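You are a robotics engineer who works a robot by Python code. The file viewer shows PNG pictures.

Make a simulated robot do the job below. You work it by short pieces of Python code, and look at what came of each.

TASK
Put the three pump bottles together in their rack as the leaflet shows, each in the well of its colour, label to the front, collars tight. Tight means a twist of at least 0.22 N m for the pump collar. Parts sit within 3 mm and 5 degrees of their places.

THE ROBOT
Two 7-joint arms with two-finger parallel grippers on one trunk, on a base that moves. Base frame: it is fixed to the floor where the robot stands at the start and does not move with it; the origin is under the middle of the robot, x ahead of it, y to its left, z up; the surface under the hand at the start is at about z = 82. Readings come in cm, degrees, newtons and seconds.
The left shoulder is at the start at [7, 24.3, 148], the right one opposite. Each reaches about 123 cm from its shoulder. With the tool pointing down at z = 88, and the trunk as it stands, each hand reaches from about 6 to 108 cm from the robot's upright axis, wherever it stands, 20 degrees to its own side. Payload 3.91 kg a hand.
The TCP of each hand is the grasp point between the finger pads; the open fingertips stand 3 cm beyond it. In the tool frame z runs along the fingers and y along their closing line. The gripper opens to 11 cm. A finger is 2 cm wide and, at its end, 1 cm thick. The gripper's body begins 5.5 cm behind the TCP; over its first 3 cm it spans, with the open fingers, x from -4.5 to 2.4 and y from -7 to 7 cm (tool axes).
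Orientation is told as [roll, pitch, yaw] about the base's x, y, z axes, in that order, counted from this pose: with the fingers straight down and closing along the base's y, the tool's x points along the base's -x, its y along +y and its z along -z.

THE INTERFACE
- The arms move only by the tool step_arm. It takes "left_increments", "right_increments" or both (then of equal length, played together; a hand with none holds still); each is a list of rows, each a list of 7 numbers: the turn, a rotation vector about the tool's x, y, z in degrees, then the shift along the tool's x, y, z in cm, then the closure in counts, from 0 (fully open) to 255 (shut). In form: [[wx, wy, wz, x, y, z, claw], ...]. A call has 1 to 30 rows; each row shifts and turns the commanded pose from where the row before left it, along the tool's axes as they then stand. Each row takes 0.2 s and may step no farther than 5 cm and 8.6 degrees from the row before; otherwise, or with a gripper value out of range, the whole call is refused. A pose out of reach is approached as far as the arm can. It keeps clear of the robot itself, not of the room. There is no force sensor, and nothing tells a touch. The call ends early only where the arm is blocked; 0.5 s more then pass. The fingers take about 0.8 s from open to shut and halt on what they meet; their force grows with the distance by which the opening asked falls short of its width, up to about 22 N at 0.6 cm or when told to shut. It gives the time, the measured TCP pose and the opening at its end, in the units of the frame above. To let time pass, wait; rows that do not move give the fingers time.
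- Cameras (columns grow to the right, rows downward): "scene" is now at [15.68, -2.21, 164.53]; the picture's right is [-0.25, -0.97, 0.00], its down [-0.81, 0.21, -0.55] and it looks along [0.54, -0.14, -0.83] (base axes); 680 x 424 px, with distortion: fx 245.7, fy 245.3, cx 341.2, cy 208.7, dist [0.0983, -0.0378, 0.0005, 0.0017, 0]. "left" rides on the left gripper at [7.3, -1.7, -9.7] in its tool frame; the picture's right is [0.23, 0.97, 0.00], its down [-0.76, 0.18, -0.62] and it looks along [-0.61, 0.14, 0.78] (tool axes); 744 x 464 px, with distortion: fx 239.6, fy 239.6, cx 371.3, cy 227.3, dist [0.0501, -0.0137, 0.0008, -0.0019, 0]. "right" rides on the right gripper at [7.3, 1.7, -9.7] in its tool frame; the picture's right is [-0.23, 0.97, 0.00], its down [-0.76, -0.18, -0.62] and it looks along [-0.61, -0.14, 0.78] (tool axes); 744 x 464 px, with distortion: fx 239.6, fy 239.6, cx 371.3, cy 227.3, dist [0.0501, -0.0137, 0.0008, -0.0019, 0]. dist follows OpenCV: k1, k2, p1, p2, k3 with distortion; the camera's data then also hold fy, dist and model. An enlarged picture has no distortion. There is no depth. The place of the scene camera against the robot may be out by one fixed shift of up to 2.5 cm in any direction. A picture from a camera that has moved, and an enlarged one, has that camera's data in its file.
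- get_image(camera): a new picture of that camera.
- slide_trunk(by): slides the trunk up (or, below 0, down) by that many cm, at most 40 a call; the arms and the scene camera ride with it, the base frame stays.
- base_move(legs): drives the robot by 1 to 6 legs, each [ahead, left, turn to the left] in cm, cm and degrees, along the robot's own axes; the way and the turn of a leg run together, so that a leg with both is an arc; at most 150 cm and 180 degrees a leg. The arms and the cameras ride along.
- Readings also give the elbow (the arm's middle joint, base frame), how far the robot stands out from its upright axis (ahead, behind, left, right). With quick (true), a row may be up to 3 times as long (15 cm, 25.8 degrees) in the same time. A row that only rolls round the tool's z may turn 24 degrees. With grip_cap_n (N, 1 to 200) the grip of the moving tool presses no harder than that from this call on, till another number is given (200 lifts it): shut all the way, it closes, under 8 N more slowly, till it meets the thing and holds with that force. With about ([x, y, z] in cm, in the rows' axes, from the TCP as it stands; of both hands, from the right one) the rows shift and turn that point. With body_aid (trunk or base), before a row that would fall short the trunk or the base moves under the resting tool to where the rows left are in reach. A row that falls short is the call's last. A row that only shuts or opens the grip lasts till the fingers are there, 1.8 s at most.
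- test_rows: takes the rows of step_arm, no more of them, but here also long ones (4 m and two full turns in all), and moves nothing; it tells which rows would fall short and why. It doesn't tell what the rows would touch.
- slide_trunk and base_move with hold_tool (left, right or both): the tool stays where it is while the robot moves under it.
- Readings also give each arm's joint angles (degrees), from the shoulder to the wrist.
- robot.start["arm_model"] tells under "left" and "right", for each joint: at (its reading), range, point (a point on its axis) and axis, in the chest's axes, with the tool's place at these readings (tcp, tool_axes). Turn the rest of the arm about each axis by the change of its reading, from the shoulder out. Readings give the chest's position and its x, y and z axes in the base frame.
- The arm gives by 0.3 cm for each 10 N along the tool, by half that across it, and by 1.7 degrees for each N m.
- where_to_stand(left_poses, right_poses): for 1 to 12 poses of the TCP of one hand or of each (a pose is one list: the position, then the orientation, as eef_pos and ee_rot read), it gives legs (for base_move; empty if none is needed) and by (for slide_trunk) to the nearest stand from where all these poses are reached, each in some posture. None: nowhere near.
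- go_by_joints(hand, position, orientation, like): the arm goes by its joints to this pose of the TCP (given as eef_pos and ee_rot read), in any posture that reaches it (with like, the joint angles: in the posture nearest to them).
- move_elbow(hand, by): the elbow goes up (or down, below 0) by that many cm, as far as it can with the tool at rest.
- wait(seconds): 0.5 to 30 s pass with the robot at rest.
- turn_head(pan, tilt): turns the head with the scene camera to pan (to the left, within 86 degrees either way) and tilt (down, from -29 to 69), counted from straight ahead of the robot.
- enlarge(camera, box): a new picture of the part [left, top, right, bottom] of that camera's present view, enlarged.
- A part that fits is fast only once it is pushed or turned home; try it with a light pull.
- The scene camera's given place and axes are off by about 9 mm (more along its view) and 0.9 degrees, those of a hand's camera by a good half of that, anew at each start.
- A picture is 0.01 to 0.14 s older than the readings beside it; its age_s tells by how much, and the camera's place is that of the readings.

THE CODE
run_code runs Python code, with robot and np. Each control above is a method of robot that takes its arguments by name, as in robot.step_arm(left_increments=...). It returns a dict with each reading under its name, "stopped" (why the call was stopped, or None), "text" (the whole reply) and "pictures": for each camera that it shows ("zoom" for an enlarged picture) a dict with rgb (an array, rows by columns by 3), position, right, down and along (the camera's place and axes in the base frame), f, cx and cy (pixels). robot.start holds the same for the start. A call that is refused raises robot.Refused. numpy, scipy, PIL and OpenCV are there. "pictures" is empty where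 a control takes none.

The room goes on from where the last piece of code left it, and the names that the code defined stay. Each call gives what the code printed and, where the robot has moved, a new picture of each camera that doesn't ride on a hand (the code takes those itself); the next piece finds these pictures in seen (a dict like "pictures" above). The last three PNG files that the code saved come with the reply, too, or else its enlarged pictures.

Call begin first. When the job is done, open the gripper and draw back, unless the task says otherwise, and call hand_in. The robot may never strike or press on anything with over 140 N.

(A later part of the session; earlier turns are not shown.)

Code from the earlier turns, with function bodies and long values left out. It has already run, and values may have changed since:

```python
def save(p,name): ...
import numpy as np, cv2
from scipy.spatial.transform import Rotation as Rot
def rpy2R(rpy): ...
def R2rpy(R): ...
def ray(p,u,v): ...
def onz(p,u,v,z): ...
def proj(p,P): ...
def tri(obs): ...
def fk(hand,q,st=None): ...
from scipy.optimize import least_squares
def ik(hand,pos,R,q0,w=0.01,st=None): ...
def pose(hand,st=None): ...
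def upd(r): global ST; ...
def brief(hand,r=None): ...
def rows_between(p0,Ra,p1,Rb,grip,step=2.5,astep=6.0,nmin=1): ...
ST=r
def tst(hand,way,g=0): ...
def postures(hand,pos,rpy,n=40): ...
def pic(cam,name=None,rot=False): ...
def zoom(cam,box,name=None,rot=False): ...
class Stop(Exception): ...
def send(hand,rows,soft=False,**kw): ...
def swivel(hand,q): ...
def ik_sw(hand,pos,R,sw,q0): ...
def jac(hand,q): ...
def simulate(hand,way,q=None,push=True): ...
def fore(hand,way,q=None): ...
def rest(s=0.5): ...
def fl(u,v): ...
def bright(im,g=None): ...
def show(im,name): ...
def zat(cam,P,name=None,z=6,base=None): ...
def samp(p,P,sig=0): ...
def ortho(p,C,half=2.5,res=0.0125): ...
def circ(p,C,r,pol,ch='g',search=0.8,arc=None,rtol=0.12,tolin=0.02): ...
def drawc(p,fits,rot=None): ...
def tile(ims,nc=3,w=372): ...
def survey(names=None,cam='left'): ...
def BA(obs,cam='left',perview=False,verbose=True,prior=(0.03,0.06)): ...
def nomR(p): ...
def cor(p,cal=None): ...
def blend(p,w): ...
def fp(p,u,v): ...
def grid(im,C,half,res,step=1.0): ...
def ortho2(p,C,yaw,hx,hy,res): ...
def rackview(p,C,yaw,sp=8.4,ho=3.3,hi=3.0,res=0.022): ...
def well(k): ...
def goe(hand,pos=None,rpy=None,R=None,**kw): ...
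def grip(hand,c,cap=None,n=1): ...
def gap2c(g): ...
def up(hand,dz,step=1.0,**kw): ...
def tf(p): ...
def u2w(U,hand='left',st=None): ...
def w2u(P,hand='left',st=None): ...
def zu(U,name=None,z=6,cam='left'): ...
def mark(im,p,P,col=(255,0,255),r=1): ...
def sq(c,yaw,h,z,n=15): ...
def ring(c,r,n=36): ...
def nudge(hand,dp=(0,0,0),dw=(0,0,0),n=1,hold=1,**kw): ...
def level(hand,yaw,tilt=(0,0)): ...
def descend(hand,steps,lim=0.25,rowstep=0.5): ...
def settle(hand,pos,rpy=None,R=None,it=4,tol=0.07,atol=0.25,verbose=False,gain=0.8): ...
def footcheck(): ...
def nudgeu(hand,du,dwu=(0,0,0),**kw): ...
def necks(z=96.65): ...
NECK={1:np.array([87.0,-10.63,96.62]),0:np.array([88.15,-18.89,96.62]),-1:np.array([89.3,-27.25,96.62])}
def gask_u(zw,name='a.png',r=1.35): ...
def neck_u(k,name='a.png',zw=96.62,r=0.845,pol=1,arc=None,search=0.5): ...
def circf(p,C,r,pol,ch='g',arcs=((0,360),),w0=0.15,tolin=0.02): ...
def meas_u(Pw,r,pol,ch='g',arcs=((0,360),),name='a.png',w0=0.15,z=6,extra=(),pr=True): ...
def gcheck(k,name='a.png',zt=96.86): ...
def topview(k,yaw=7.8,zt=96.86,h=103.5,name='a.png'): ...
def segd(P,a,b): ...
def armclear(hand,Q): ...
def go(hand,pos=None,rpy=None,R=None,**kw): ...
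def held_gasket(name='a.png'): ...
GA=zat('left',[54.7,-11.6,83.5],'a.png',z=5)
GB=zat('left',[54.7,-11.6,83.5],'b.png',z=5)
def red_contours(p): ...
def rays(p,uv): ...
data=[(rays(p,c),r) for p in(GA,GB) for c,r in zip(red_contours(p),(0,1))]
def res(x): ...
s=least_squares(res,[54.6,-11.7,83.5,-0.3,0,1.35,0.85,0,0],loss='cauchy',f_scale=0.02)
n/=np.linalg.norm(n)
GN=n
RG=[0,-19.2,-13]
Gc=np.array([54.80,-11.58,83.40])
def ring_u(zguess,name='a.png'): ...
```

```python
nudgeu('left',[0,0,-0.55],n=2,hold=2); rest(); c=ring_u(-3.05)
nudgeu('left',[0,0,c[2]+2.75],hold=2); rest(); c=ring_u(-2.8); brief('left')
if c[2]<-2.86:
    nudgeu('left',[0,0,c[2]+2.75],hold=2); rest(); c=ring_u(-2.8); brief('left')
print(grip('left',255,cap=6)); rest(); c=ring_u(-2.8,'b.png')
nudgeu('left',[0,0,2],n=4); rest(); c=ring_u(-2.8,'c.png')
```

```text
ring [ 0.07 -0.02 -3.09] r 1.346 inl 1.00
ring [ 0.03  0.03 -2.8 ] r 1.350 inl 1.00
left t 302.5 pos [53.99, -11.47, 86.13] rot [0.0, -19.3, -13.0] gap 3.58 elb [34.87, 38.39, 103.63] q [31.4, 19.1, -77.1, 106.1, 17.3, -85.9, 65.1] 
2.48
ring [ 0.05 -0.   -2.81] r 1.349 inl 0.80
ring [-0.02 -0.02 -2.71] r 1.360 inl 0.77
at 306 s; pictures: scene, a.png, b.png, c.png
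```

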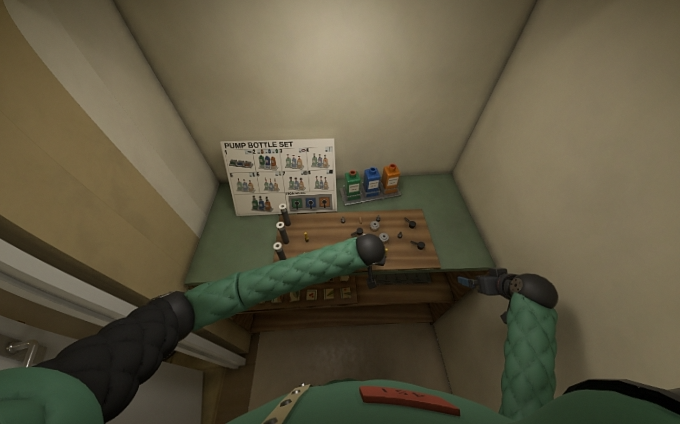

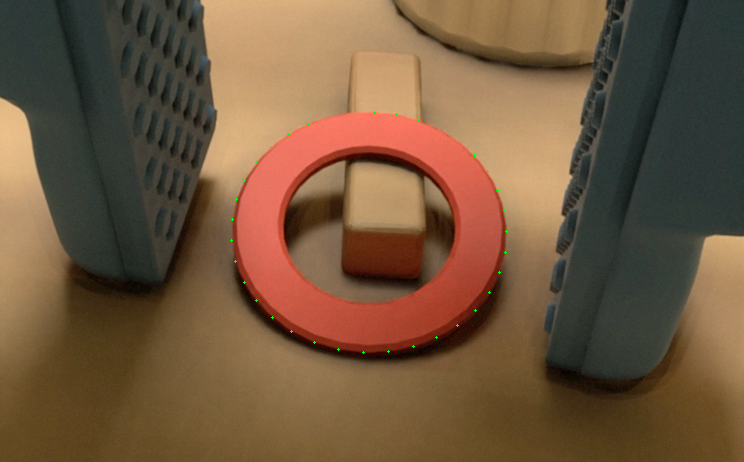

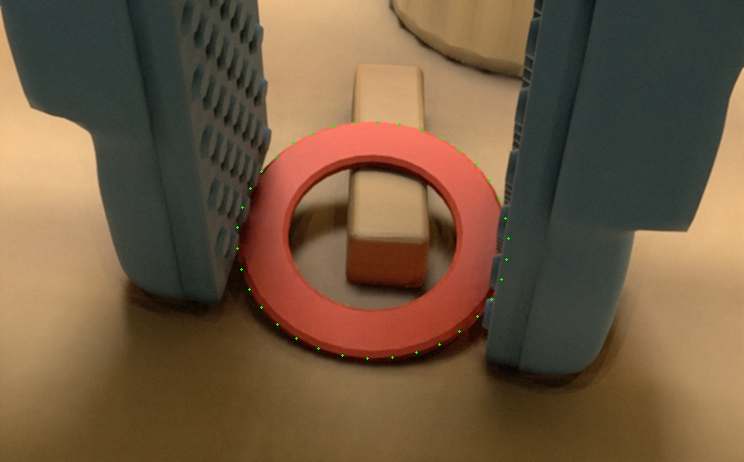

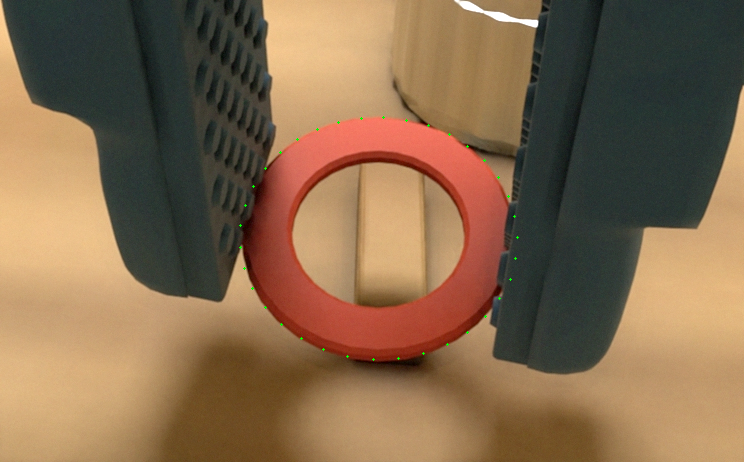

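```python
goe('left',[56,-14,96],[0,-10,-13],step=2); goe('left',[76,-18,104],[0,0,-10])
N=NECK[0]; goe('left',[N[0],N[1],103.5],[0,0,-10]); rest(); HG=held_gasket('c.png')
f=neck_u(0,'b.png',zw=96.66)
NECK[0]=np.r_[(u2w(f['c'])[:2]+NECK[0][:2])/2,96.66]; N=NECK[0]; print(N)
goe('left',[N[0]-0.04,N[1]+0.02,100.3],[0,0,-10],step=0.8); rest()
f=meas_u(N,0.843,1,arcs=((-55,55),),name='a.png')
```

```text
left t 307.8 pos [56.03, -13.93, 95.96] rot [-0.2, -10.3, -12.9] gap 2.48 elb [39.42, 34.8, 106.26] q [36.6, 14.8, -71.5, 108.1, 30.9, -98.9, 63.3] 
left t 310.0 pos [75.86, -18.17, 103.85] rot [0.1, 0.2, -10.2] gap 2.48 elb [49.54, 24.38, 114.28] q [50.0, 3.4, -61.4, 81.0, 45.0, -103.2, 51.5] 
left t 311.4 pos [88.39, -18.95, 103.62] rot [0.2, 0.2, -10.2] gap 2.48 elb [53.68, 18.13, 120.81] q [57.7, -3.3, -59.9, 58.1, 45.9, -95.7, 40.0] 
held [ 0.02 -0.01 -2.8 ] 1.3570722789436744 0.7444444444444445 2.48
neck in hand frame [-0.14  0.02 -6.94] pred [-0.22  0.04 -6.94] r 0.843 inl 0.91
[ 88.19 -18.91  96.66]
left t 313.2 pos [88.1, -18.78, 100.26] rot [-0.3, 0.0, -9.6] gap 2.48 elb [52.97, 18.01, 119.83] q [56.7, -3.3, -61.3, 56.3, 46.1, -92.6, 40.0] 
in hand frame [ 0.08 -0.05 -3.63] pred [ 0.11 -0.11 -3.63] inl 1.00
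at 314 s; pictures: scene, c.png, b.png, a.png
```

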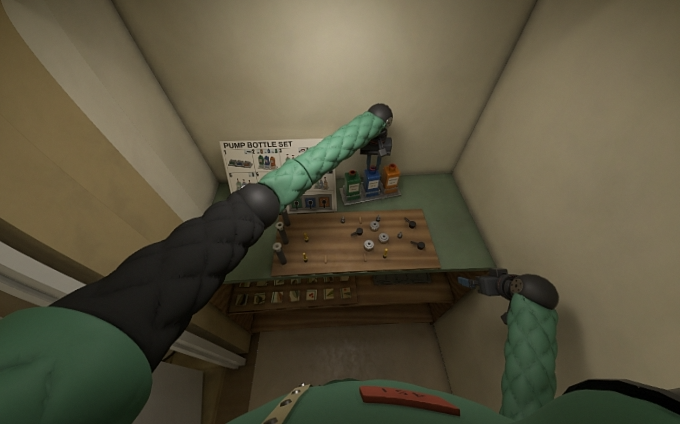

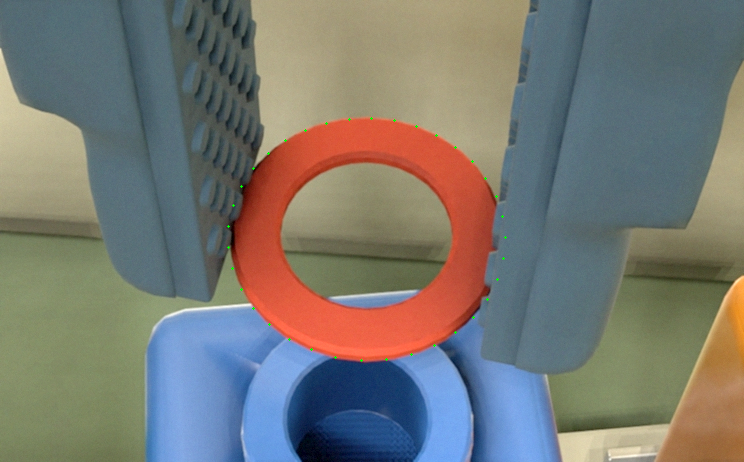

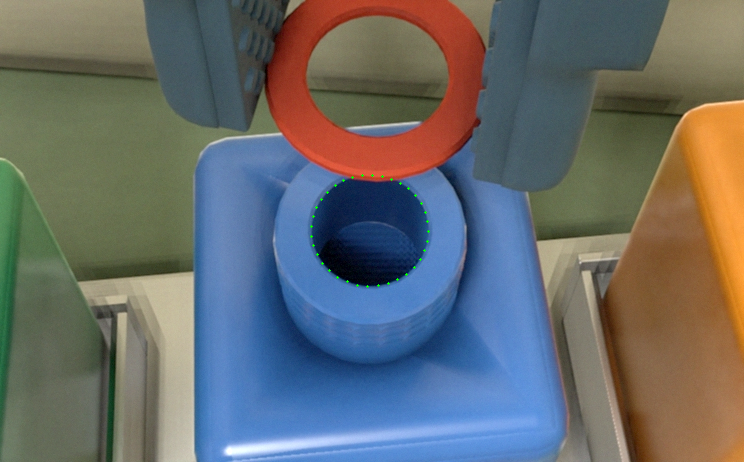

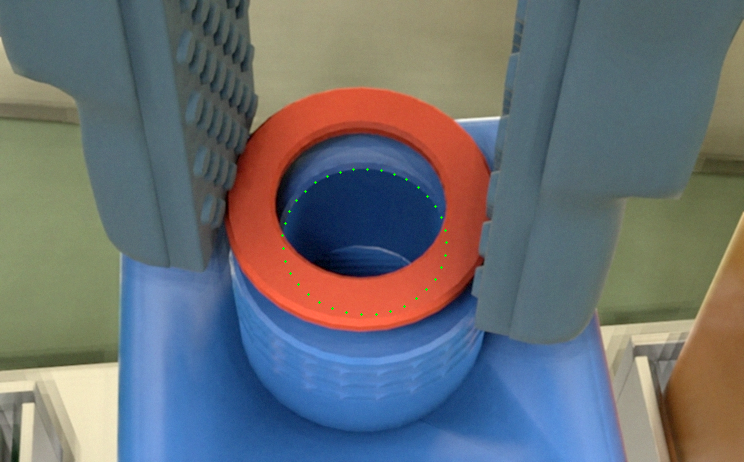

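```python
nudgeu('left',[0.04,-0.04,-0.5],hold=2); rest(); brief('left'); zu([0,0,-2.8],'a.png')
grip('left',gap2c(3.8)); rest(); brief('left'); zu([0,0,-2.8],'b.png')
```

```text
left t 314.8 pos [88.12, -18.89, 99.67] rot [-0.3, 0.0, -9.6] gap 2.48 elb [52.59, 17.74, 119.76] q [56.6, -3.5, -61.3, 55.8, 45.9, -92.2, 39.8] 
left t 316.1 pos [88.09, -18.87, 99.67] rot [-0.1, 0.0, -9.7] gap 3.76 elb [52.81, 17.9, 119.62] q [56.5, -3.4, -61.4, 56.1, 45.7, -92.2, 39.9]
at 316 s; pictures: scene, a.png, b.png
```

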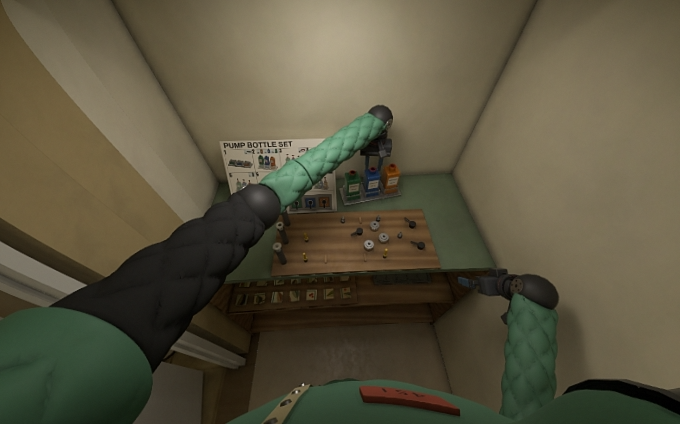

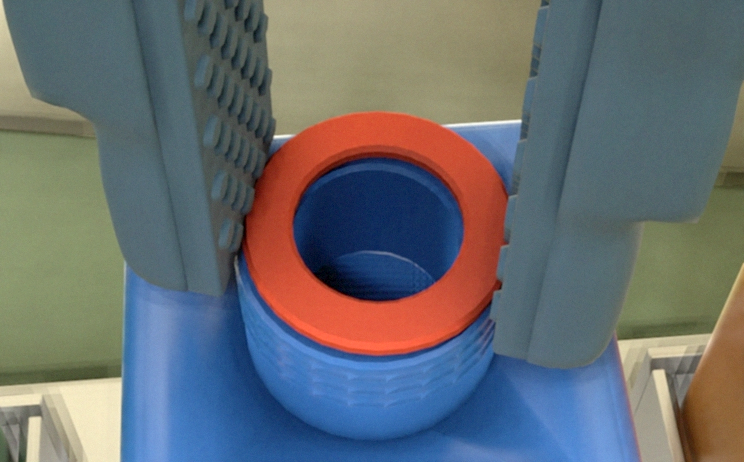

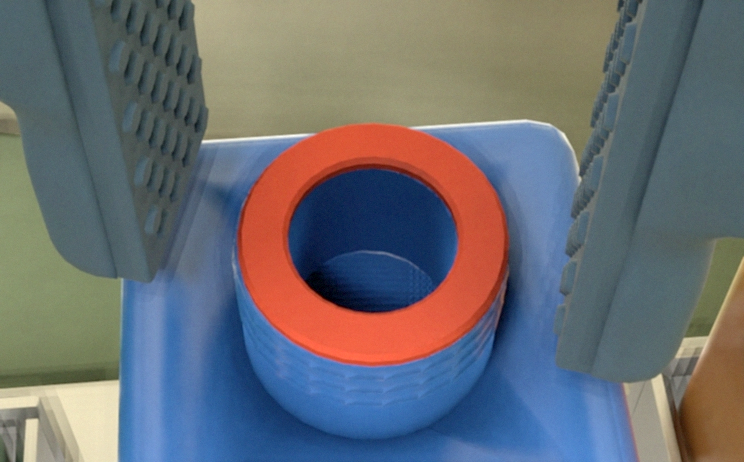

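```python
up('left',4.5,step=1); grip('left',0)
GOB={k:[] for k in(1,0,-1)}
def gall(zt=96.8,r=1.35):
    rest();B=pic('left');ims=[]
    for k in(1,0,-1):
        C=np.r_[NECK[k][:2],zt];p=zat('left',C,None,z=6,base=B)
        if p is None: continue
        f=circ(p,C,r,-1,'red',search=0.4,rtol=0.03); print(k,f['c'],'r %.3f inl %.2f'%(f['r'],f['inl']))
        if f['inl']>0.6: GOB[k].append((cor(p),*f['uv']))
        ims.append(bright(p['rgb'][::-1,::-1])[:,140:604])
    return ims
goe('left',[88.5,-19,105],[0,0,7.8]); a=gall()
goe('left',[87.5,-20,106],[0,0,-60]); b=gall()
show(tile(a+b,3,420),'a.png')
```

```text
left t 317.5 pos [88.0, -18.91, 104.25] rot [-0.1, -0.1, -9.7] gap 3.76 elb [53.33, 18.55, 120.76] q [57.9, -2.7, -60.0, 59.5, 46.3, -96.0, 41.2] 
left t 319.5 pos [88.47, -18.95, 105.08] rot [-0.2, -0.1, 7.9] gap 10.98 elb [53.09, 17.47, 120.21] q [57.1, -3.9, -56.9, 58.9, 43.3, -97.6, 57.1] 
1 [ 86.9  -10.51  96.8 ] r 1.361 inl 0.92
0 [ 88.03 -18.89  96.8 ] r 1.354 inl 1.00
-1 [ 89.09 -27.15  96.8 ] r 1.354 inl 1.00
left t 322.8 pos [87.64, -19.89, 105.91] rot [0.0, -0.1, -59.9] gap 10.98 elb [55.3, 19.65, 123.94] q [61.9, -1.6, -66.9, 60.3, 53.8, -94.1, -5.4] 
1 [ 86.99 -10.5   96.8 ] r 1.350 inl 0.88
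0 [ 88.11 -18.87  96.8 ] r 1.349 inl 1.00
-1 [ 89.15 -27.08  96.8 ] r 1.359 inl 0.91
at 323 s; pictures: scene, a.png
```

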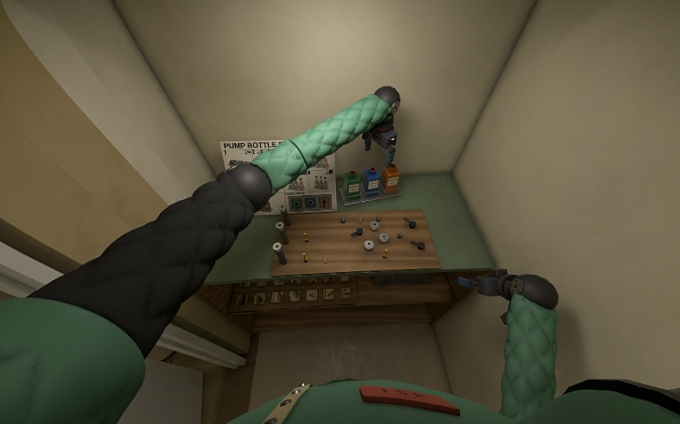

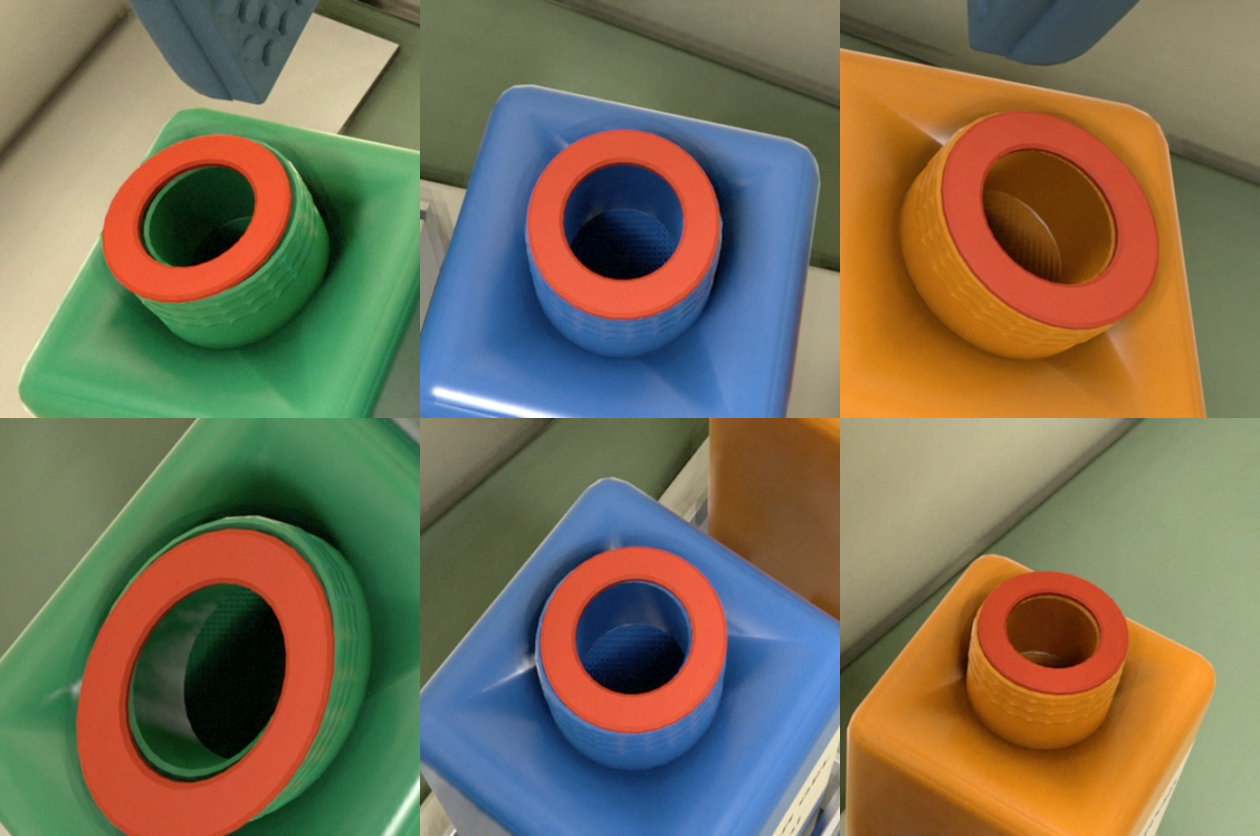

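```python
NECK[0]=np.array([88.1,-18.88,96.66]);NECK[-1]=np.array([89.14,-27.13,96.66]);NECK[1]=np.array([86.98,-10.61,96.66]);N=NECK[1]
grip('left',gap2c(3.8))
goe('left',[86.5,-13,104],[0,0,0]); goe('left',[N[0],N[1],102],[0,0,10]); goe('left',[N[0],N[1],99.2],[0,0,10],step=1); rest()
def gu(name='a.png'):
    zt=96.8-pose('left')[0][2]; p=zu([0,0,zt],None); T=tf(p); f=circ(T,[0,0,zt],1.35,-1,'red',search=0.4,rtol=0.04); o=np.array(T['position']);c=o+(f['c']-o)*1.353/f['r']
    print('gasket',c,'inl %.2f'%f['inl']); show(bright(p['rgb'][::-1,::-1]),name); return c
for i in range(3):
    c=gu()
    e=c[1]-0.09
    if abs(e)<0.04: break
    nudgeu('left',[0,e*0.8,0]); rest()
print(grip('left',255,cap=3)); rest(); gu('b.png'); grip('left',gap2c(3.8)); rest(); gu('c.png')
```

```text
left t 331.0 pos [86.25, -12.87, 104.12] rot [0.0, 0.1, -0.2] gap 3.83 elb [52.34, 23.91, 118.06] q [54.2, 3.1, -57.3, 68.4, 45.0, -99.4, 50.4] 
left t 331.8 pos [87.22, -10.74, 102.1] rot [0.0, -0.2, 10.1] gap 3.83 elb [51.52, 25.19, 117.14] q [53.0, 4.1, -56.4, 67.6, 43.7, -98.0, 58.6] 
left t 333.0 pos [86.99, -10.61, 98.92] rot [-0.1, 0.6, 10.0] gap 3.83 elb [50.57, 24.8, 115.81] q [51.6, 3.8, -56.6, 65.7, 43.2, -96.0, 57.5] 
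gasket [ 0.04  0.14 -2.03] inl 0.90
gasket [ 0.07  0.1  -2.07] inl 0.93
2.72
gasket [ 0.05 -0.01 -2.06] inl 0.86
gasket [ 0.06  0.   -2.11] inl 0.93
at 339 s; pictures: scene, a.png, b.png, c.png
```

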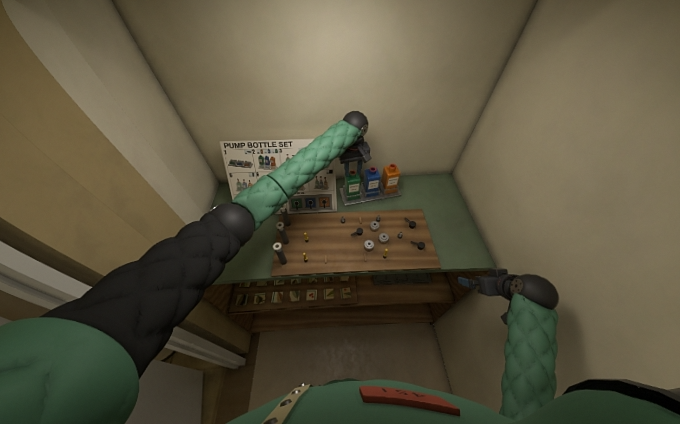

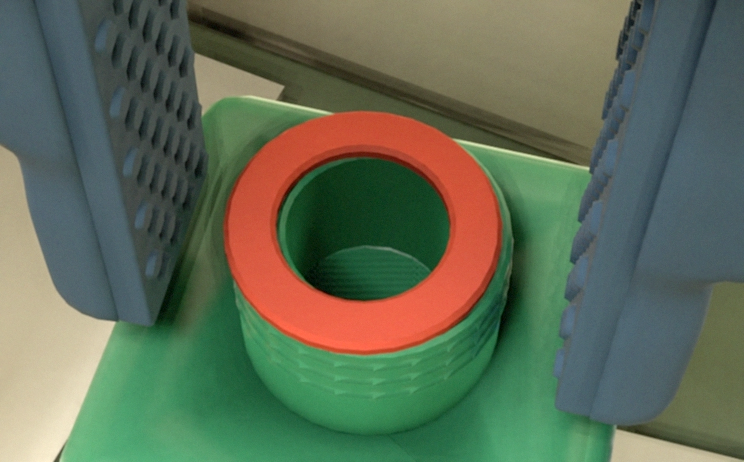

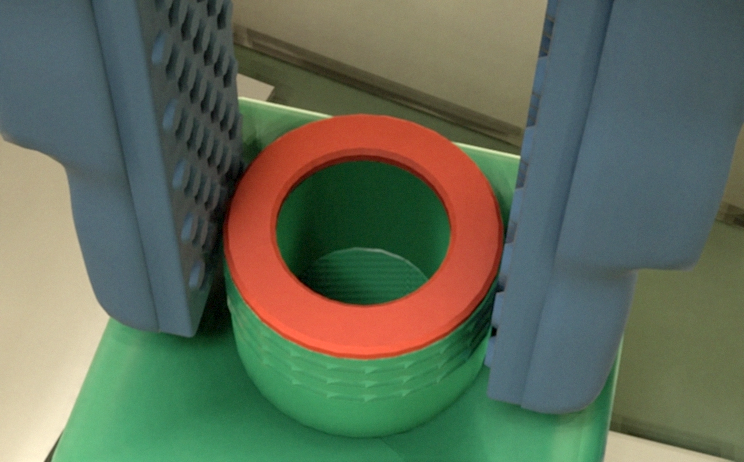

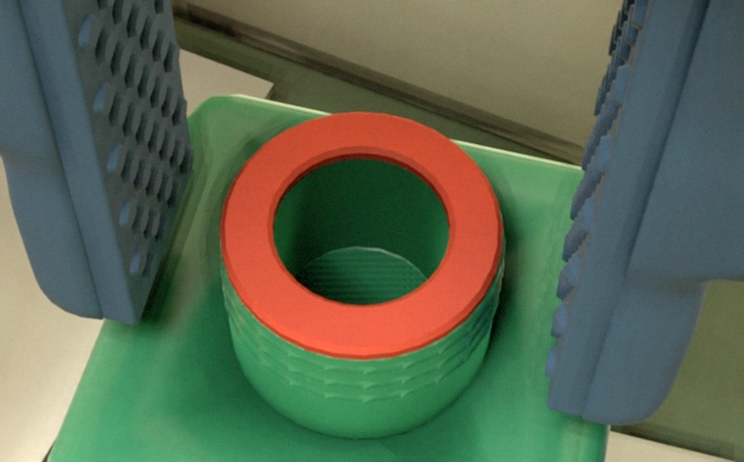

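```python
NECK[1]=np.r_[u2w([0.06,0,-2.1])[:2]*0.5+NECK[1][:2]*0.5,96.66]; print(NECK[1])
up('left',5,step=1)
RP=[0,-30,0]
goe('left',[76,-10,106],[0,-15,0]); goe('left',[62,-4,105],RP); 
upd(robot.move_elbow(hand='left',by=-9)); brief('left'); print(swivel('left',ST['left_joint angles']))
fore('left',[((57,8,104),RP)]); fore('left',[((55,17.6,103),RP)]); fore('left',[((55,17.6,103),RP),((56,17.6,97),RP),((56,17.6,108),RP)])
```

```text
[ 87.04 -10.61  96.66]
left t 340.0 pos [86.83, -10.65, 103.93] rot [0.1, 0.4, 9.9] gap 3.87 elb [51.62, 25.28, 117.18] q [53.1, 4.3, -55.2, 69.5, 44.0, -100.5, 58.9] 
left t 341.6 pos [76.13, -9.96, 106.03] rot [0.1, -15.3, 0.3] gap 3.87 elb [47.82, 33.0, 113.51] q [47.7, 13.0, -61.6, 95.5, 34.4, -99.3, 62.7] 
  elbow lowered by -4.9 [43.47, 28.9, 108.31]
left t 344.7 pos [61.96, -3.97, 104.69] rot [0.1, -29.9, -0.1] gap 3.87 elb [34.0, 39.13, 103.39] q [29.2, 19.3, -57.5, 119.1, 9.7, -101.9, 60.9] 
left t 346.5 pos [61.95, -3.94, 104.68] rot [0.1, -29.8, -0.1] gap 3.87 elb [19.06, 22.77, 95.16] q [9.5, 0.8, -35.4, 119.0, -11.2, -101.3, 31.5] 
-7.21461192347841
((57, 8, 104), [0, -30, 0]) elbow end [11.28 31.89 94.74] ymax 31.9 ymin 22.7 q [   1.87   10.15  -27.91  129.67   -4.56 -100.51   28.45]
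((55, 17.6, 103), [0, -30, 0]) elbow end [ 6.2  39.12 96.05] ymax 39.1 ymin 22.7 q [ -3.92  17.43 -19.01 133.7    3.36 -96.45  25.83]
((56, 17.6, 108), [0, -30, 0]) elbow end [10.42 38.33 96.02] ymax 39.3 ymin 22.7 q [   0.72   16.51  -18.32  136.01    5.09 -103.31   25.26]
at 347 s; pictures: scene
```

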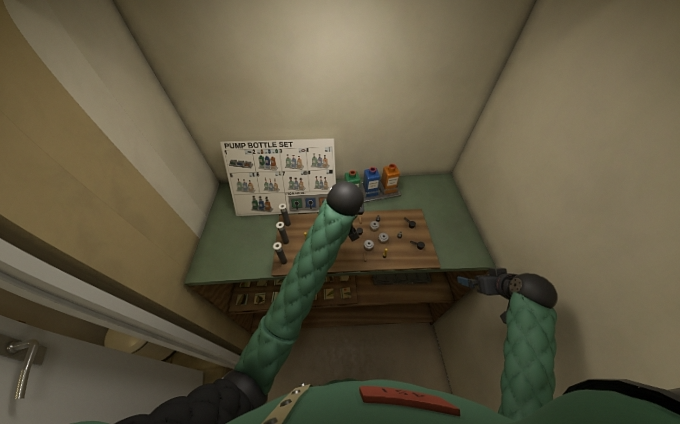

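```python
PUMP=[np.array([57.3,17.6,94.65]),np.array([65.5,17.4,94.65]),np.array([73.3,17.3,94.65])]
POB=[[],[],[]]
def pumps(idx=(0,1,2)):
    rest();B=pic('left');ims=[]
    for i in idx:
        p=zat('left',PUMP[i],None,z=6,base=B)
        if p is None: continue
        f=circ(p,PUMP[i],0.56,1,search=0.6,rtol=0.05); f2=circ(p,f['c'],1.33,-1,search=0.1,rtol=0.08); print(i,f['c'],'r %.3f inl %.2f'%(f['r'],f['inl']),f2['c'],'r %.3f inl %.2f'%(f2['r'],f2['inl']))
        if f['inl']>0.6: POB[i].append((cor(p),*f['uv']))
        ims.append(drawc(p,[(f['c'],f['r']),(f2['c'],f2['r'])]))
    return ims
goe('left',[60,10,104],RP); a=pumps()
goe('left',[64,17.6,103],RP); b=pumps(); print(ST['stands out'])
goe('left',[56,17.6,101],RP); c=pumps(); print(ST['stands out'])
show(tile(a+b+c,3,420),'a.png')
for o in POB:
    if len(o)>1: print(tri(o))
```

```text
left t 348.8 pos [60.0, 9.92, 104.17] rot [0.1, -29.8, -0.1] gap 3.87 elb [13.8, 32.17, 94.64] q [3.6, 10.4, -25.1, 127.3, -2.5, -99.2, 26.4] 
0 [57.34 17.74 94.65] r 0.576 inl 0.84 [57.34 17.74 94.65] r 1.340 inl 0.79
1 [65.59 17.43 94.65] r 0.569 inl 1.00 [65.59 17.43 94.65] r 1.344 inl 0.94
2 [73.4  17.84 94.65] r 0.522 inl 0.27 [73.34 17.85 94.65] r 1.273 inl 0.27
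left t 350.7 pos [64.05, 17.55, 103.1] rot [0.1, -30.3, -0.3] gap 3.87 elb [14.54, 37.12, 95.91] q [4.4, 15.0, -18.1, 124.4, 4.9, -94.9, 23.2] 
1 [65.61 17.46 94.65] r 0.571 inl 1.00 [65.6  17.46 94.65] r 1.343 inl 0.72
2 [73.84 17.15 94.65] r 0.563 inl 0.99 [73.84 17.15 94.65] r 1.345 inl 0.86
[66.3, 27.0, 45.3, 54.1]
left t 353.1 pos [56.01, 17.55, 100.99] rot [-0.3, -29.8, 0.1] gap 3.87 elb [6.14, 38.38, 95.5] q [-4.6, 16.6, -18.6, 131.0, 2.7, -93.1, 24.8] 
0 [57.33 17.71 94.65] r 0.572 inl 0.93 [57.33 17.7  94.65] r 1.341 inl 0.80
1 [65.57 17.4  94.65] r 0.561 inl 0.89 [65.57 17.4  94.65] r 1.352 inl 0.76
2 [73.81 17.09 94.65] r 0.546 inl 0.59 [73.8  17.09 94.65] r 1.359 inl 0.59
[58.4, 27.0, 46.8, 54.1]
(array([57.31, 17.71, 94.68]), array([0.01, 0.01]))
(array([65.61, 17.44, 94.63]), array([0.01, 0.03, 0.03]))
at 354 s; pictures: scene, a.png
```

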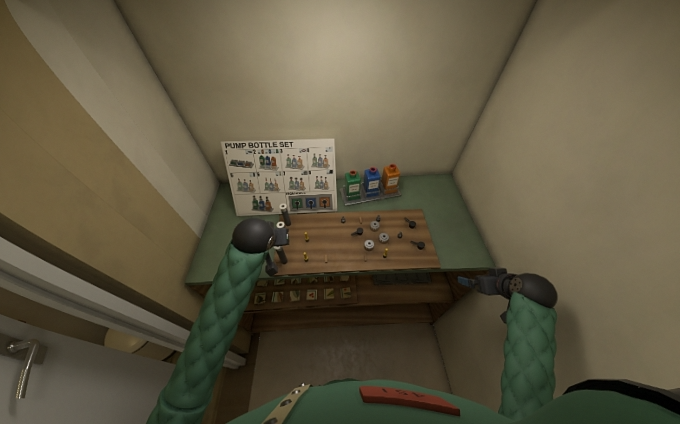

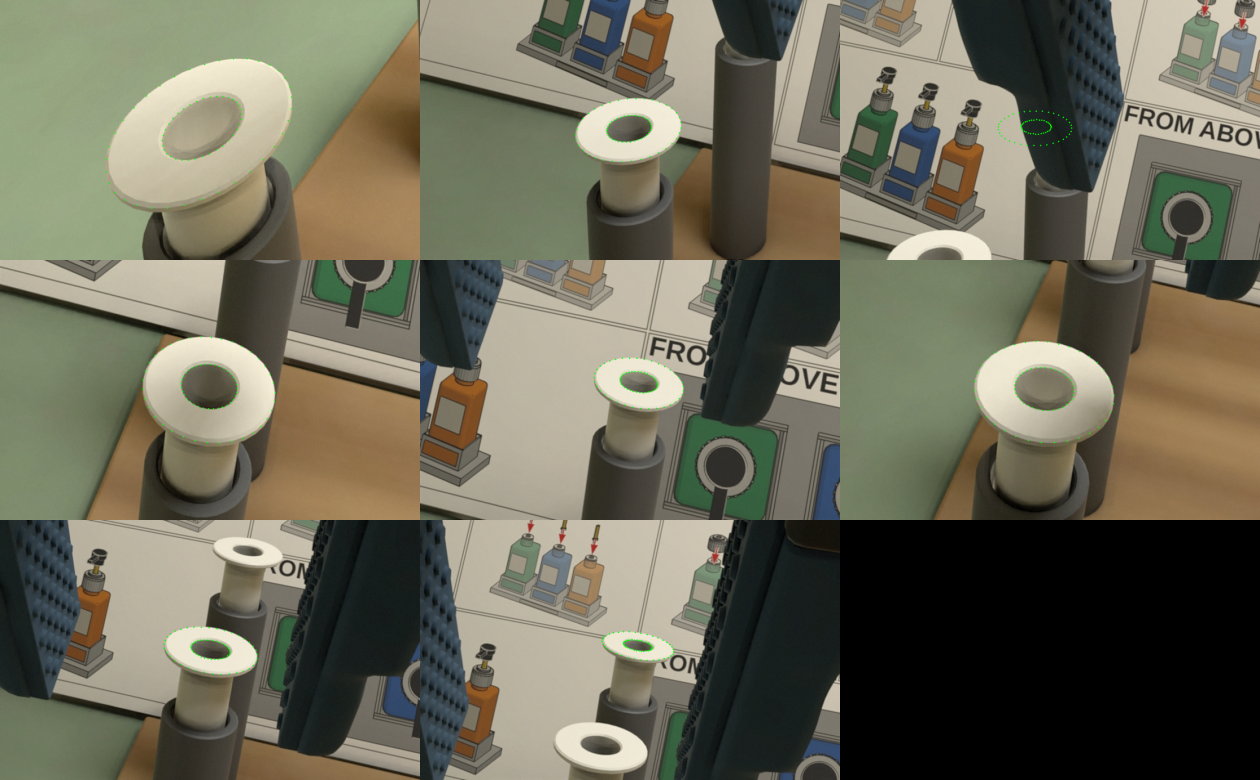

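```python
PUMP=[np.array([57.33,17.71,94.66]),np.array([65.6,17.44,94.66]),np.array([73.83,17.13,94.66])]
TZ=rpy2R(RP)[:,2]
def flange_w(Pw,name='a.png',search=0.4):
    """measure flange (horizontal in world); uses known radius to fix the height; returns world centre and hand-frame centre"""
    p=zat('left',Pw,None,z=6); f=circ(p,Pw,0.568,1,search=search,rtol=0.05); f2=circ(p,f['c'],1.344,-1,search=0.08,rtol=0.03)
    show(drawc(p,[(f['c'],f['r']),(f2['c'],f2['r'])]),name); c=cor(p); T=tf(p)
    U=np.array(T['position'])+np.stack([T['right'],T['down'],T['along']],1)@(np.stack([c['right'],c['down'],c['along']])@(f['c']-c['position']))
    print('flange',f['c'],'r %.3f/%.2f %.3f/%.2f'%(f['r'],f['inl'],f2['r'],f2['inl']),'hand frame',U); return f['c'],U
def grab_pump(i):
    T=PUMP[i]-[0,0,0.09]-2.4*TZ
    goe('left',T+[0,0,2.5],RP,step=1.5); goe('left',T,RP,step=0.8); print(settle('left',T,RP,it=1))
    for k in range(3):
        c,U=flange_w(PUMP[i])
        e=U-np.array([0.045,0,-2.32])
        if abs(e[1])<0.05 and np.abs(e).max()<0.15: break
        nudgeu('left',0.8*e*(np.abs(e)>0.04)); rest()
grab_pump(0); brief('left')
```

```text
left t 354.5 pos [55.97, 17.84, 99.12] rot [0.1, -30.3, 0.3] gap 3.87 elb [5.33, 38.63, 95.86] q [-5.8, 16.8, -18.8, 129.6, 1.5, -90.3, 25.2] 
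left t 355.7 pos [55.99, 17.62, 96.7] rot [0.0, -30.2, -0.2] gap 3.87 elb [4.12, 38.69, 95.85] q [-6.8, 16.9, -19.2, 127.5, 1.2, -87.2, 25.1] 
(array([-0.1 ,  0.06,  0.05]), array([-0.17, -0.4 ,  0.1 ]))
flange [57.25 17.77 94.66] r 0.565/0.93 1.352/0.78 hand frame [-0.02  0.03 -2.23]
left t 357.1 pos [56.23, 17.65, 96.6] rot [0.2, -29.6, -0.2] gap 3.87 elb [4.71, 38.77, 95.76] q [-6.5, 16.9, -19.1, 127.2, 1.5, -87.8, 25.0]
at 357 s; pictures: scene, a.png
```

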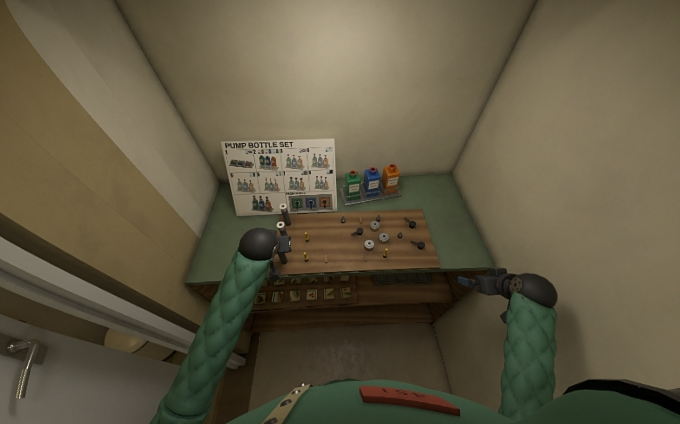

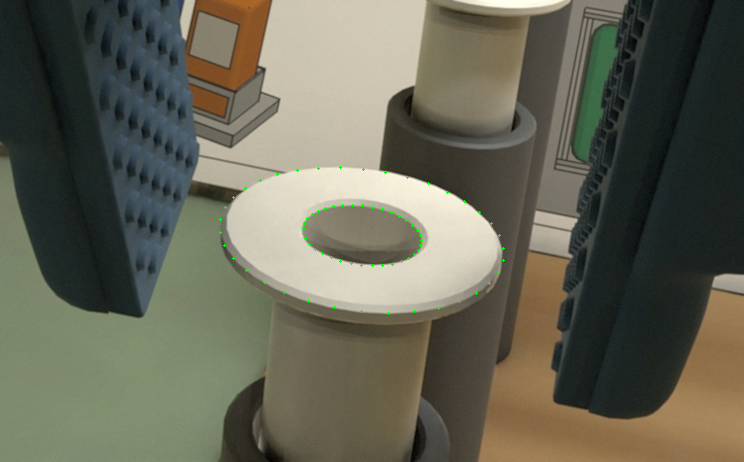

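```python
print(grip('left',255,cap=10)); rest(); brief('left')
nudge('left',[0,0,1.5],n=4); nudge('left',[0,0,3.5],n=5); rest(); brief('left')
zat('left',PUMP[0]+[0,0,1],'a.png',z=2.5)
nudge('left',[0,0,6],n=7); rest(); brief('left')
PB=pic('left'); show(bright(PB['rgb'][::-1,::-1]),'b.png')
PZ=zat('left',PUMP[0]+[0,0,-0.5],'c.png',z=4)
```

```text
2.64
left t 359.0 pos [56.28, 17.74, 96.58] rot [0.2, -29.9, -0.2] gap 2.64 elb [4.75, 38.63, 95.97] q [-6.6, 16.9, -19.1, 127.2, 1.4, -87.5, 25.0] 
left t 361.9 pos [56.16, 17.65, 101.79] rot [0.2, -29.9, -0.2] gap 2.64 elb [6.91, 38.34, 95.93] q [-3.9, 16.4, -18.6, 131.3, 2.5, -94.1, 24.4] 
left t 364.2 pos [56.3, 17.61, 107.66] rot [0.2, -29.9, -0.2] gap 2.64 elb [10.96, 38.05, 95.6] q [0.3, 15.9, -18.0, 135.4, 4.2, -102.3, 24.2]
at 364 s; pictures: scene, a.png, b.png, c.png
```

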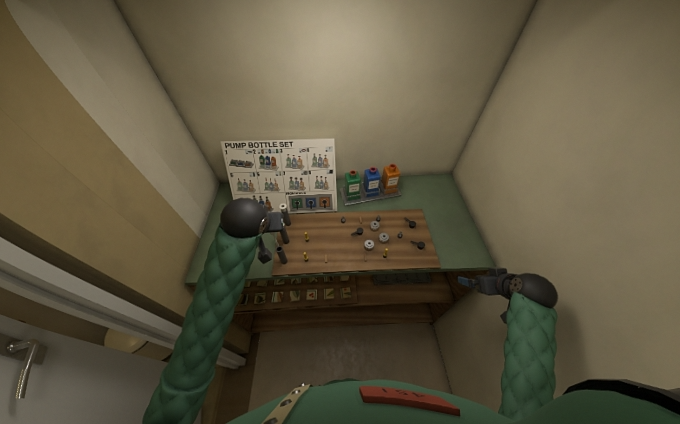

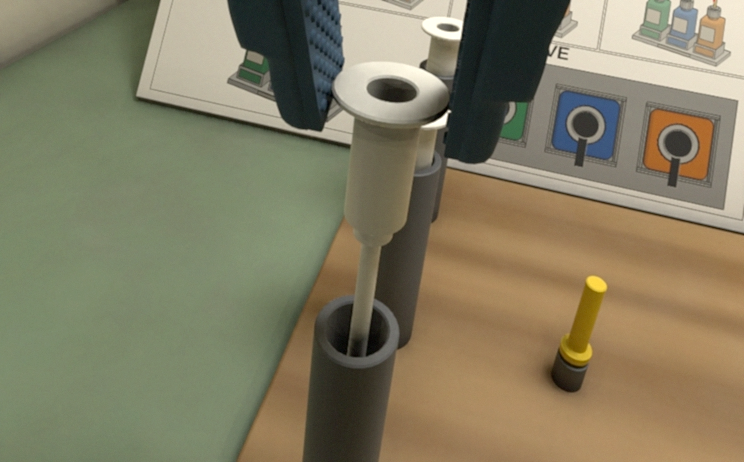

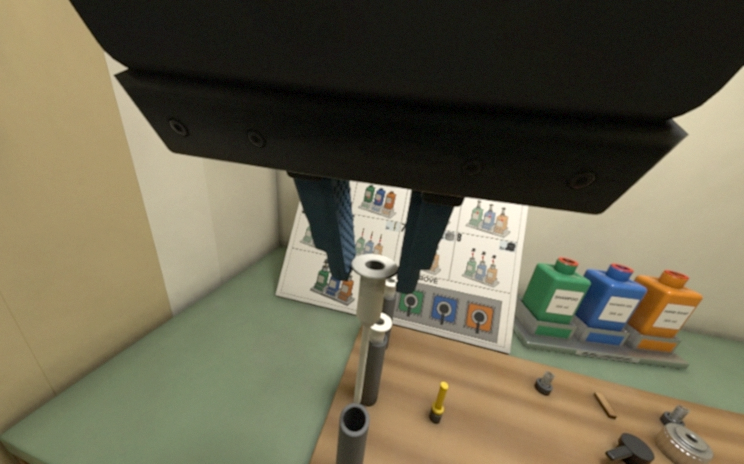

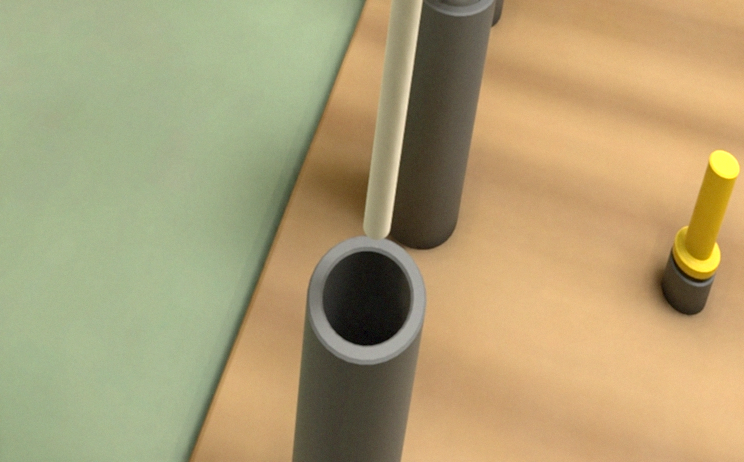

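```python
OBST=[np.array([57.3,17.6,92.6]),np.array([65.5,17.4,94.7]),np.array([73.8,17.1,94.7])]
goe('left',[60,5,108.5],RP,step=2); goe('left',[70,-14,110],RP); rest()
def lev(p,pitch=-30):
    """hand frame turned so that z is up when the hand has that pitch"""
    T=tf(p);Q=Rot.from_euler('y',pitch,degrees=True).as_matrix();q=dict(T)
    for k in('position','right','down','along'): q[k]=Q@np.array(T[k])
    return q
QL=Rot.from_euler('y',-30,degrees=True).as_matrix()
def l2w(L): return u2w(QL.T@np.array(L))
def w2l(P): return QL@w2u(P)
def side(p,C,hy,z0,z1,res=0.01):
    """view resampled on the vertical plane through C that faces the camera"""
    p=cor(p);d=np.array(C,float)-p['position'];d[2]=0;d/=np.linalg.norm(d);e=np.array([-d[1],d[0],0])
    Z,Y=np.meshgrid(np.arange(z1,z0,-res),-np.arange(-hy,hy+res/2,res),indexing='ij')
    im=bright(samp(p,np.r_[C[0],C[1],0]+Y[...,None]*e+Z[...,None]*np.array([0,0,1.]))).copy()
    for z in np.arange(np.ceil(z0*2)/2,z1,0.5):
        i=int(round((z1-z)/res));im[i:i+1,::4]=(255,0,0);cv2.putText(im,'%g'%z,(0,i-1),0,0.35,(255,0,0))
    for y in np.arange(-np.floor(hy*2)/2,hy,0.5):
        j=int(round((hy-y)/res));im[::4,j:j+1]=(255,0,0)
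    return im
F0=QL@np.array([0,0,-2.25]); p=zat('left',l2w(F0),None,z=6); L=lev(p)
f=circ(L,F0,0.568,1,search=0.3,rtol=0.05); f2=circ(L,F0,1.35,-1,search=0.3,rtol=0.03); print(F0,f['c'],f['r'],f['inl'],f2['c'],f2['r'],f2['inl'])
show(drawc(L,[(f['c'],f['r']),(f2['c'],f2['r'])]),'a.png')
F=f2['c']
pb=zat('left',l2w(F-[0,0,3.2]),None,z=5); pt=zat('left',l2w(F-[0,0,10.5]),None,z=6)
show(np.hstack([side(lev(pb),F,1.5,F[2]-6,F[2]-0.5,0.008),side(lev(pt),F,1.5,F[2]-13,F[2]-7.5,0.008)]),'b.png')
zat('scene',l2w(F-[0,0,5]),'c.png',z=6)
```

```text
left t 366.4 pos [60.14, 4.96, 108.4] rot [-0.2, -29.7, 0.0] gap 2.64 elb [17.87, 28.52, 95.03] q [8.1, 6.3, -29.1, 127.9, -5.2, -105.6, 28.0] 
left t 368.8 pos [70.1, -13.78, 110.14] rot [0.0, -30.1, 0.1] gap 2.64 elb [29.61, 15.26, 99.75] q [21.9, -7.1, -38.3, 106.4, -11.0, -103.7, 35.1] 
[ 1.12  0.   -1.95] [ 1.21  0.   -1.95] 0.5722279589143321 1.0 [ 1.29  0.01 -1.95] 1.3208703900735337 0.8333333333333334
at 369 s; pictures: scene, a.png, b.png, c.png
```

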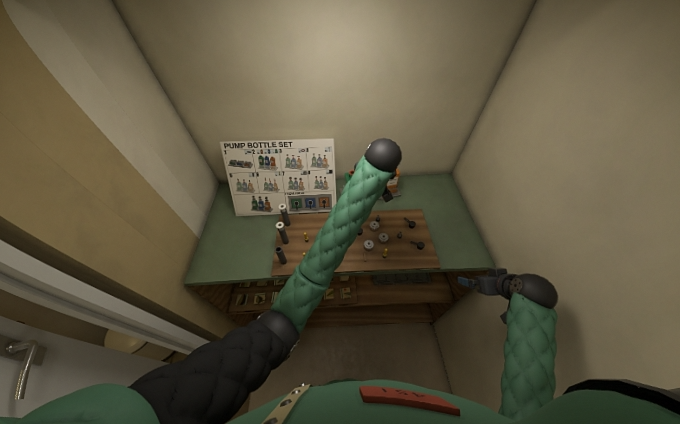

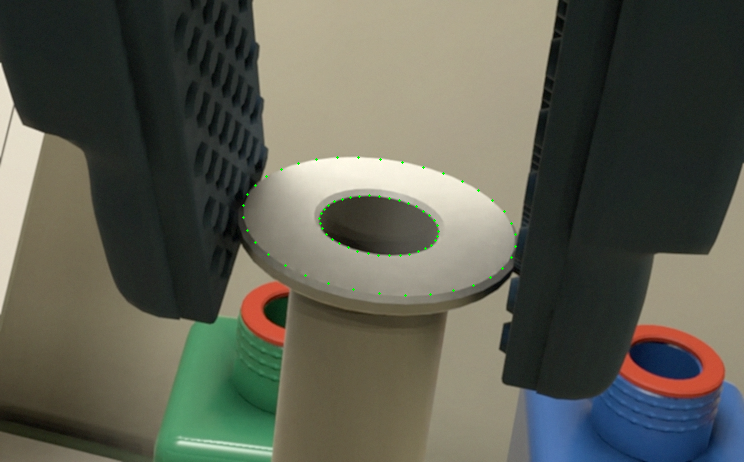

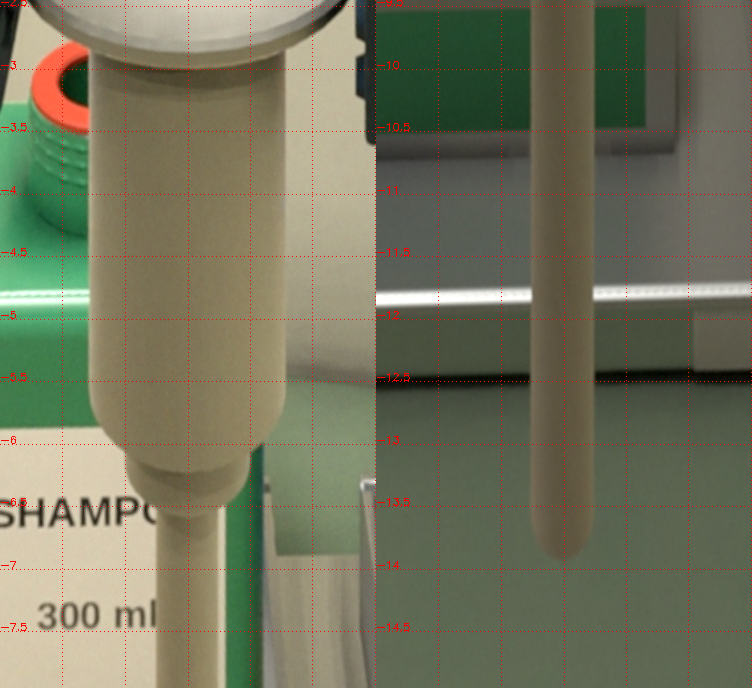

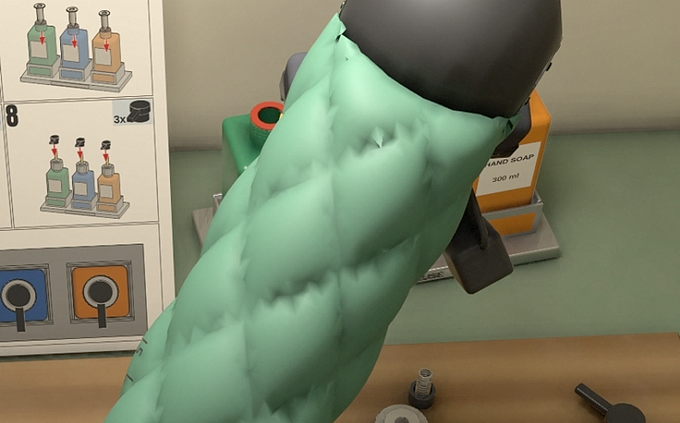

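```python
FL=np.array([1.25,0,-1.95])
def hand_for(k,zflange): return np.r_[NECK[k][:2],zflange]-FL
def gask_l(k,name='a.png',extra=(),zt=96.8):
    C=w2l(np.r_[NECK[k][:2],zt]); p=zat('left',np.r_[NECK[k][:2],zt+0.4],None,z=6); L=lev(p)
    f=circ(L,C,1.353,-1,'red',search=0.4,rtol=0.03); im=drawc(L,[(f['c'],f['r'])]+list(extra)); show(im,name)
    print('gasket level frame',f['c'],'pred',C,'r %.3f inl %.2f'%(f['r'],f['inl'])); return f,L
k=-1
goe('left',[74,-20,112.5],RP); goe('left',hand_for(k,110.5),RP); rest()
f,L=gask_l(k,extra=[(FL-[0,0,11.6],0.25)])
```

```text
left t 370.7 pos [73.96, -19.93, 112.47] rot [0.0, -30.0, 0.1] gap 2.64 elb [35.46, 11.87, 103.18] q [29.0, -10.4, -40.9, 97.8, -8.8, -103.4, 39.3] 
left t 372.6 pos [87.72, -26.99, 112.54] rot [-0.1, -30.1, 0.0] gap 2.64 elb [45.35, 8.46, 113.4] q [45.2, -14.4, -42.6, 71.2, -0.1, -91.5, 44.6] 
gasket level frame [  1.35  -0.06 -15.71] pred [  1.32  -0.06 -15.71] r 1.361 inl 0.93
at 373 s; pictures: scene, a.png
```

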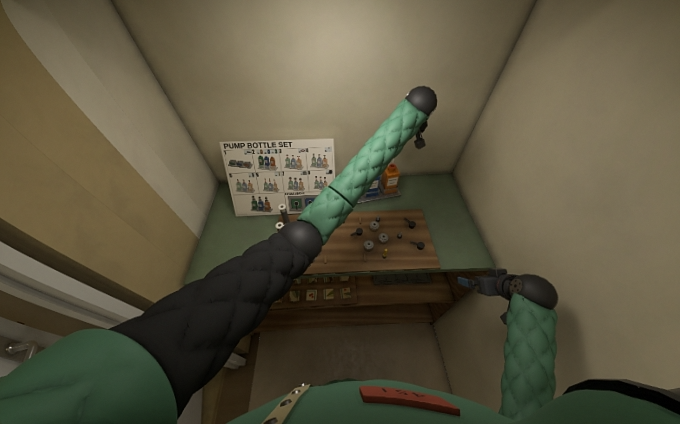

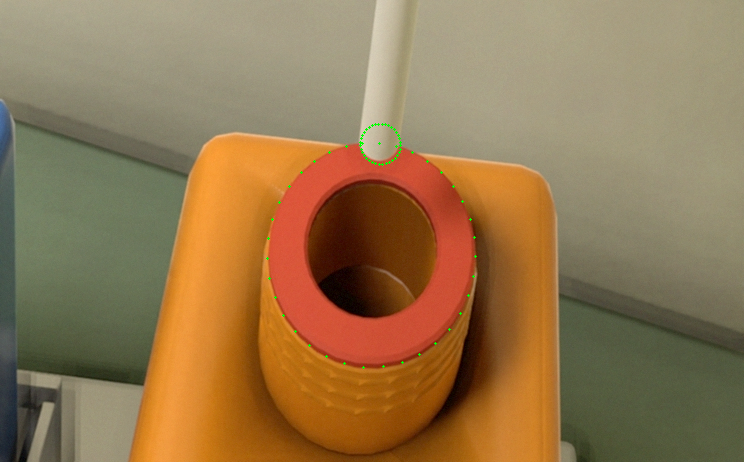

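```python
nudge('left',[0.06,-0.05,-3],n=4,hold=2); rest(); f,L=gask_l(k,'a.png',extra=[(FL-[0,0,11.6],0.25)])
nudge('left',[0,0,-5.5],n=6,hold=2); rest(); brief('left')
def body_rings(): return [(FL-[0,0,3.6],0.79)]
f,L=gask_l(k,'b.png',extra=body_rings())
```

```text
gasket level frame [  1.24  -0.09 -12.71] pred [  1.19  -0.07 -12.71] r 1.359 inl 0.93
left t 377.7 pos [87.91, -27.23, 104.09] rot [0.0, -30.0, 0.1] gap 2.64 elb [44.0, 8.95, 111.4] q [42.2, -13.8, -44.3, 66.3, -1.2, -84.2, 46.2] 
gasket level frame [ 1.31 -0.07 -7.29] pred [ 1.23  0.1  -7.29] r 1.372 inl 0.74
at 378 s; pictures: scene, a.png, b.png
```

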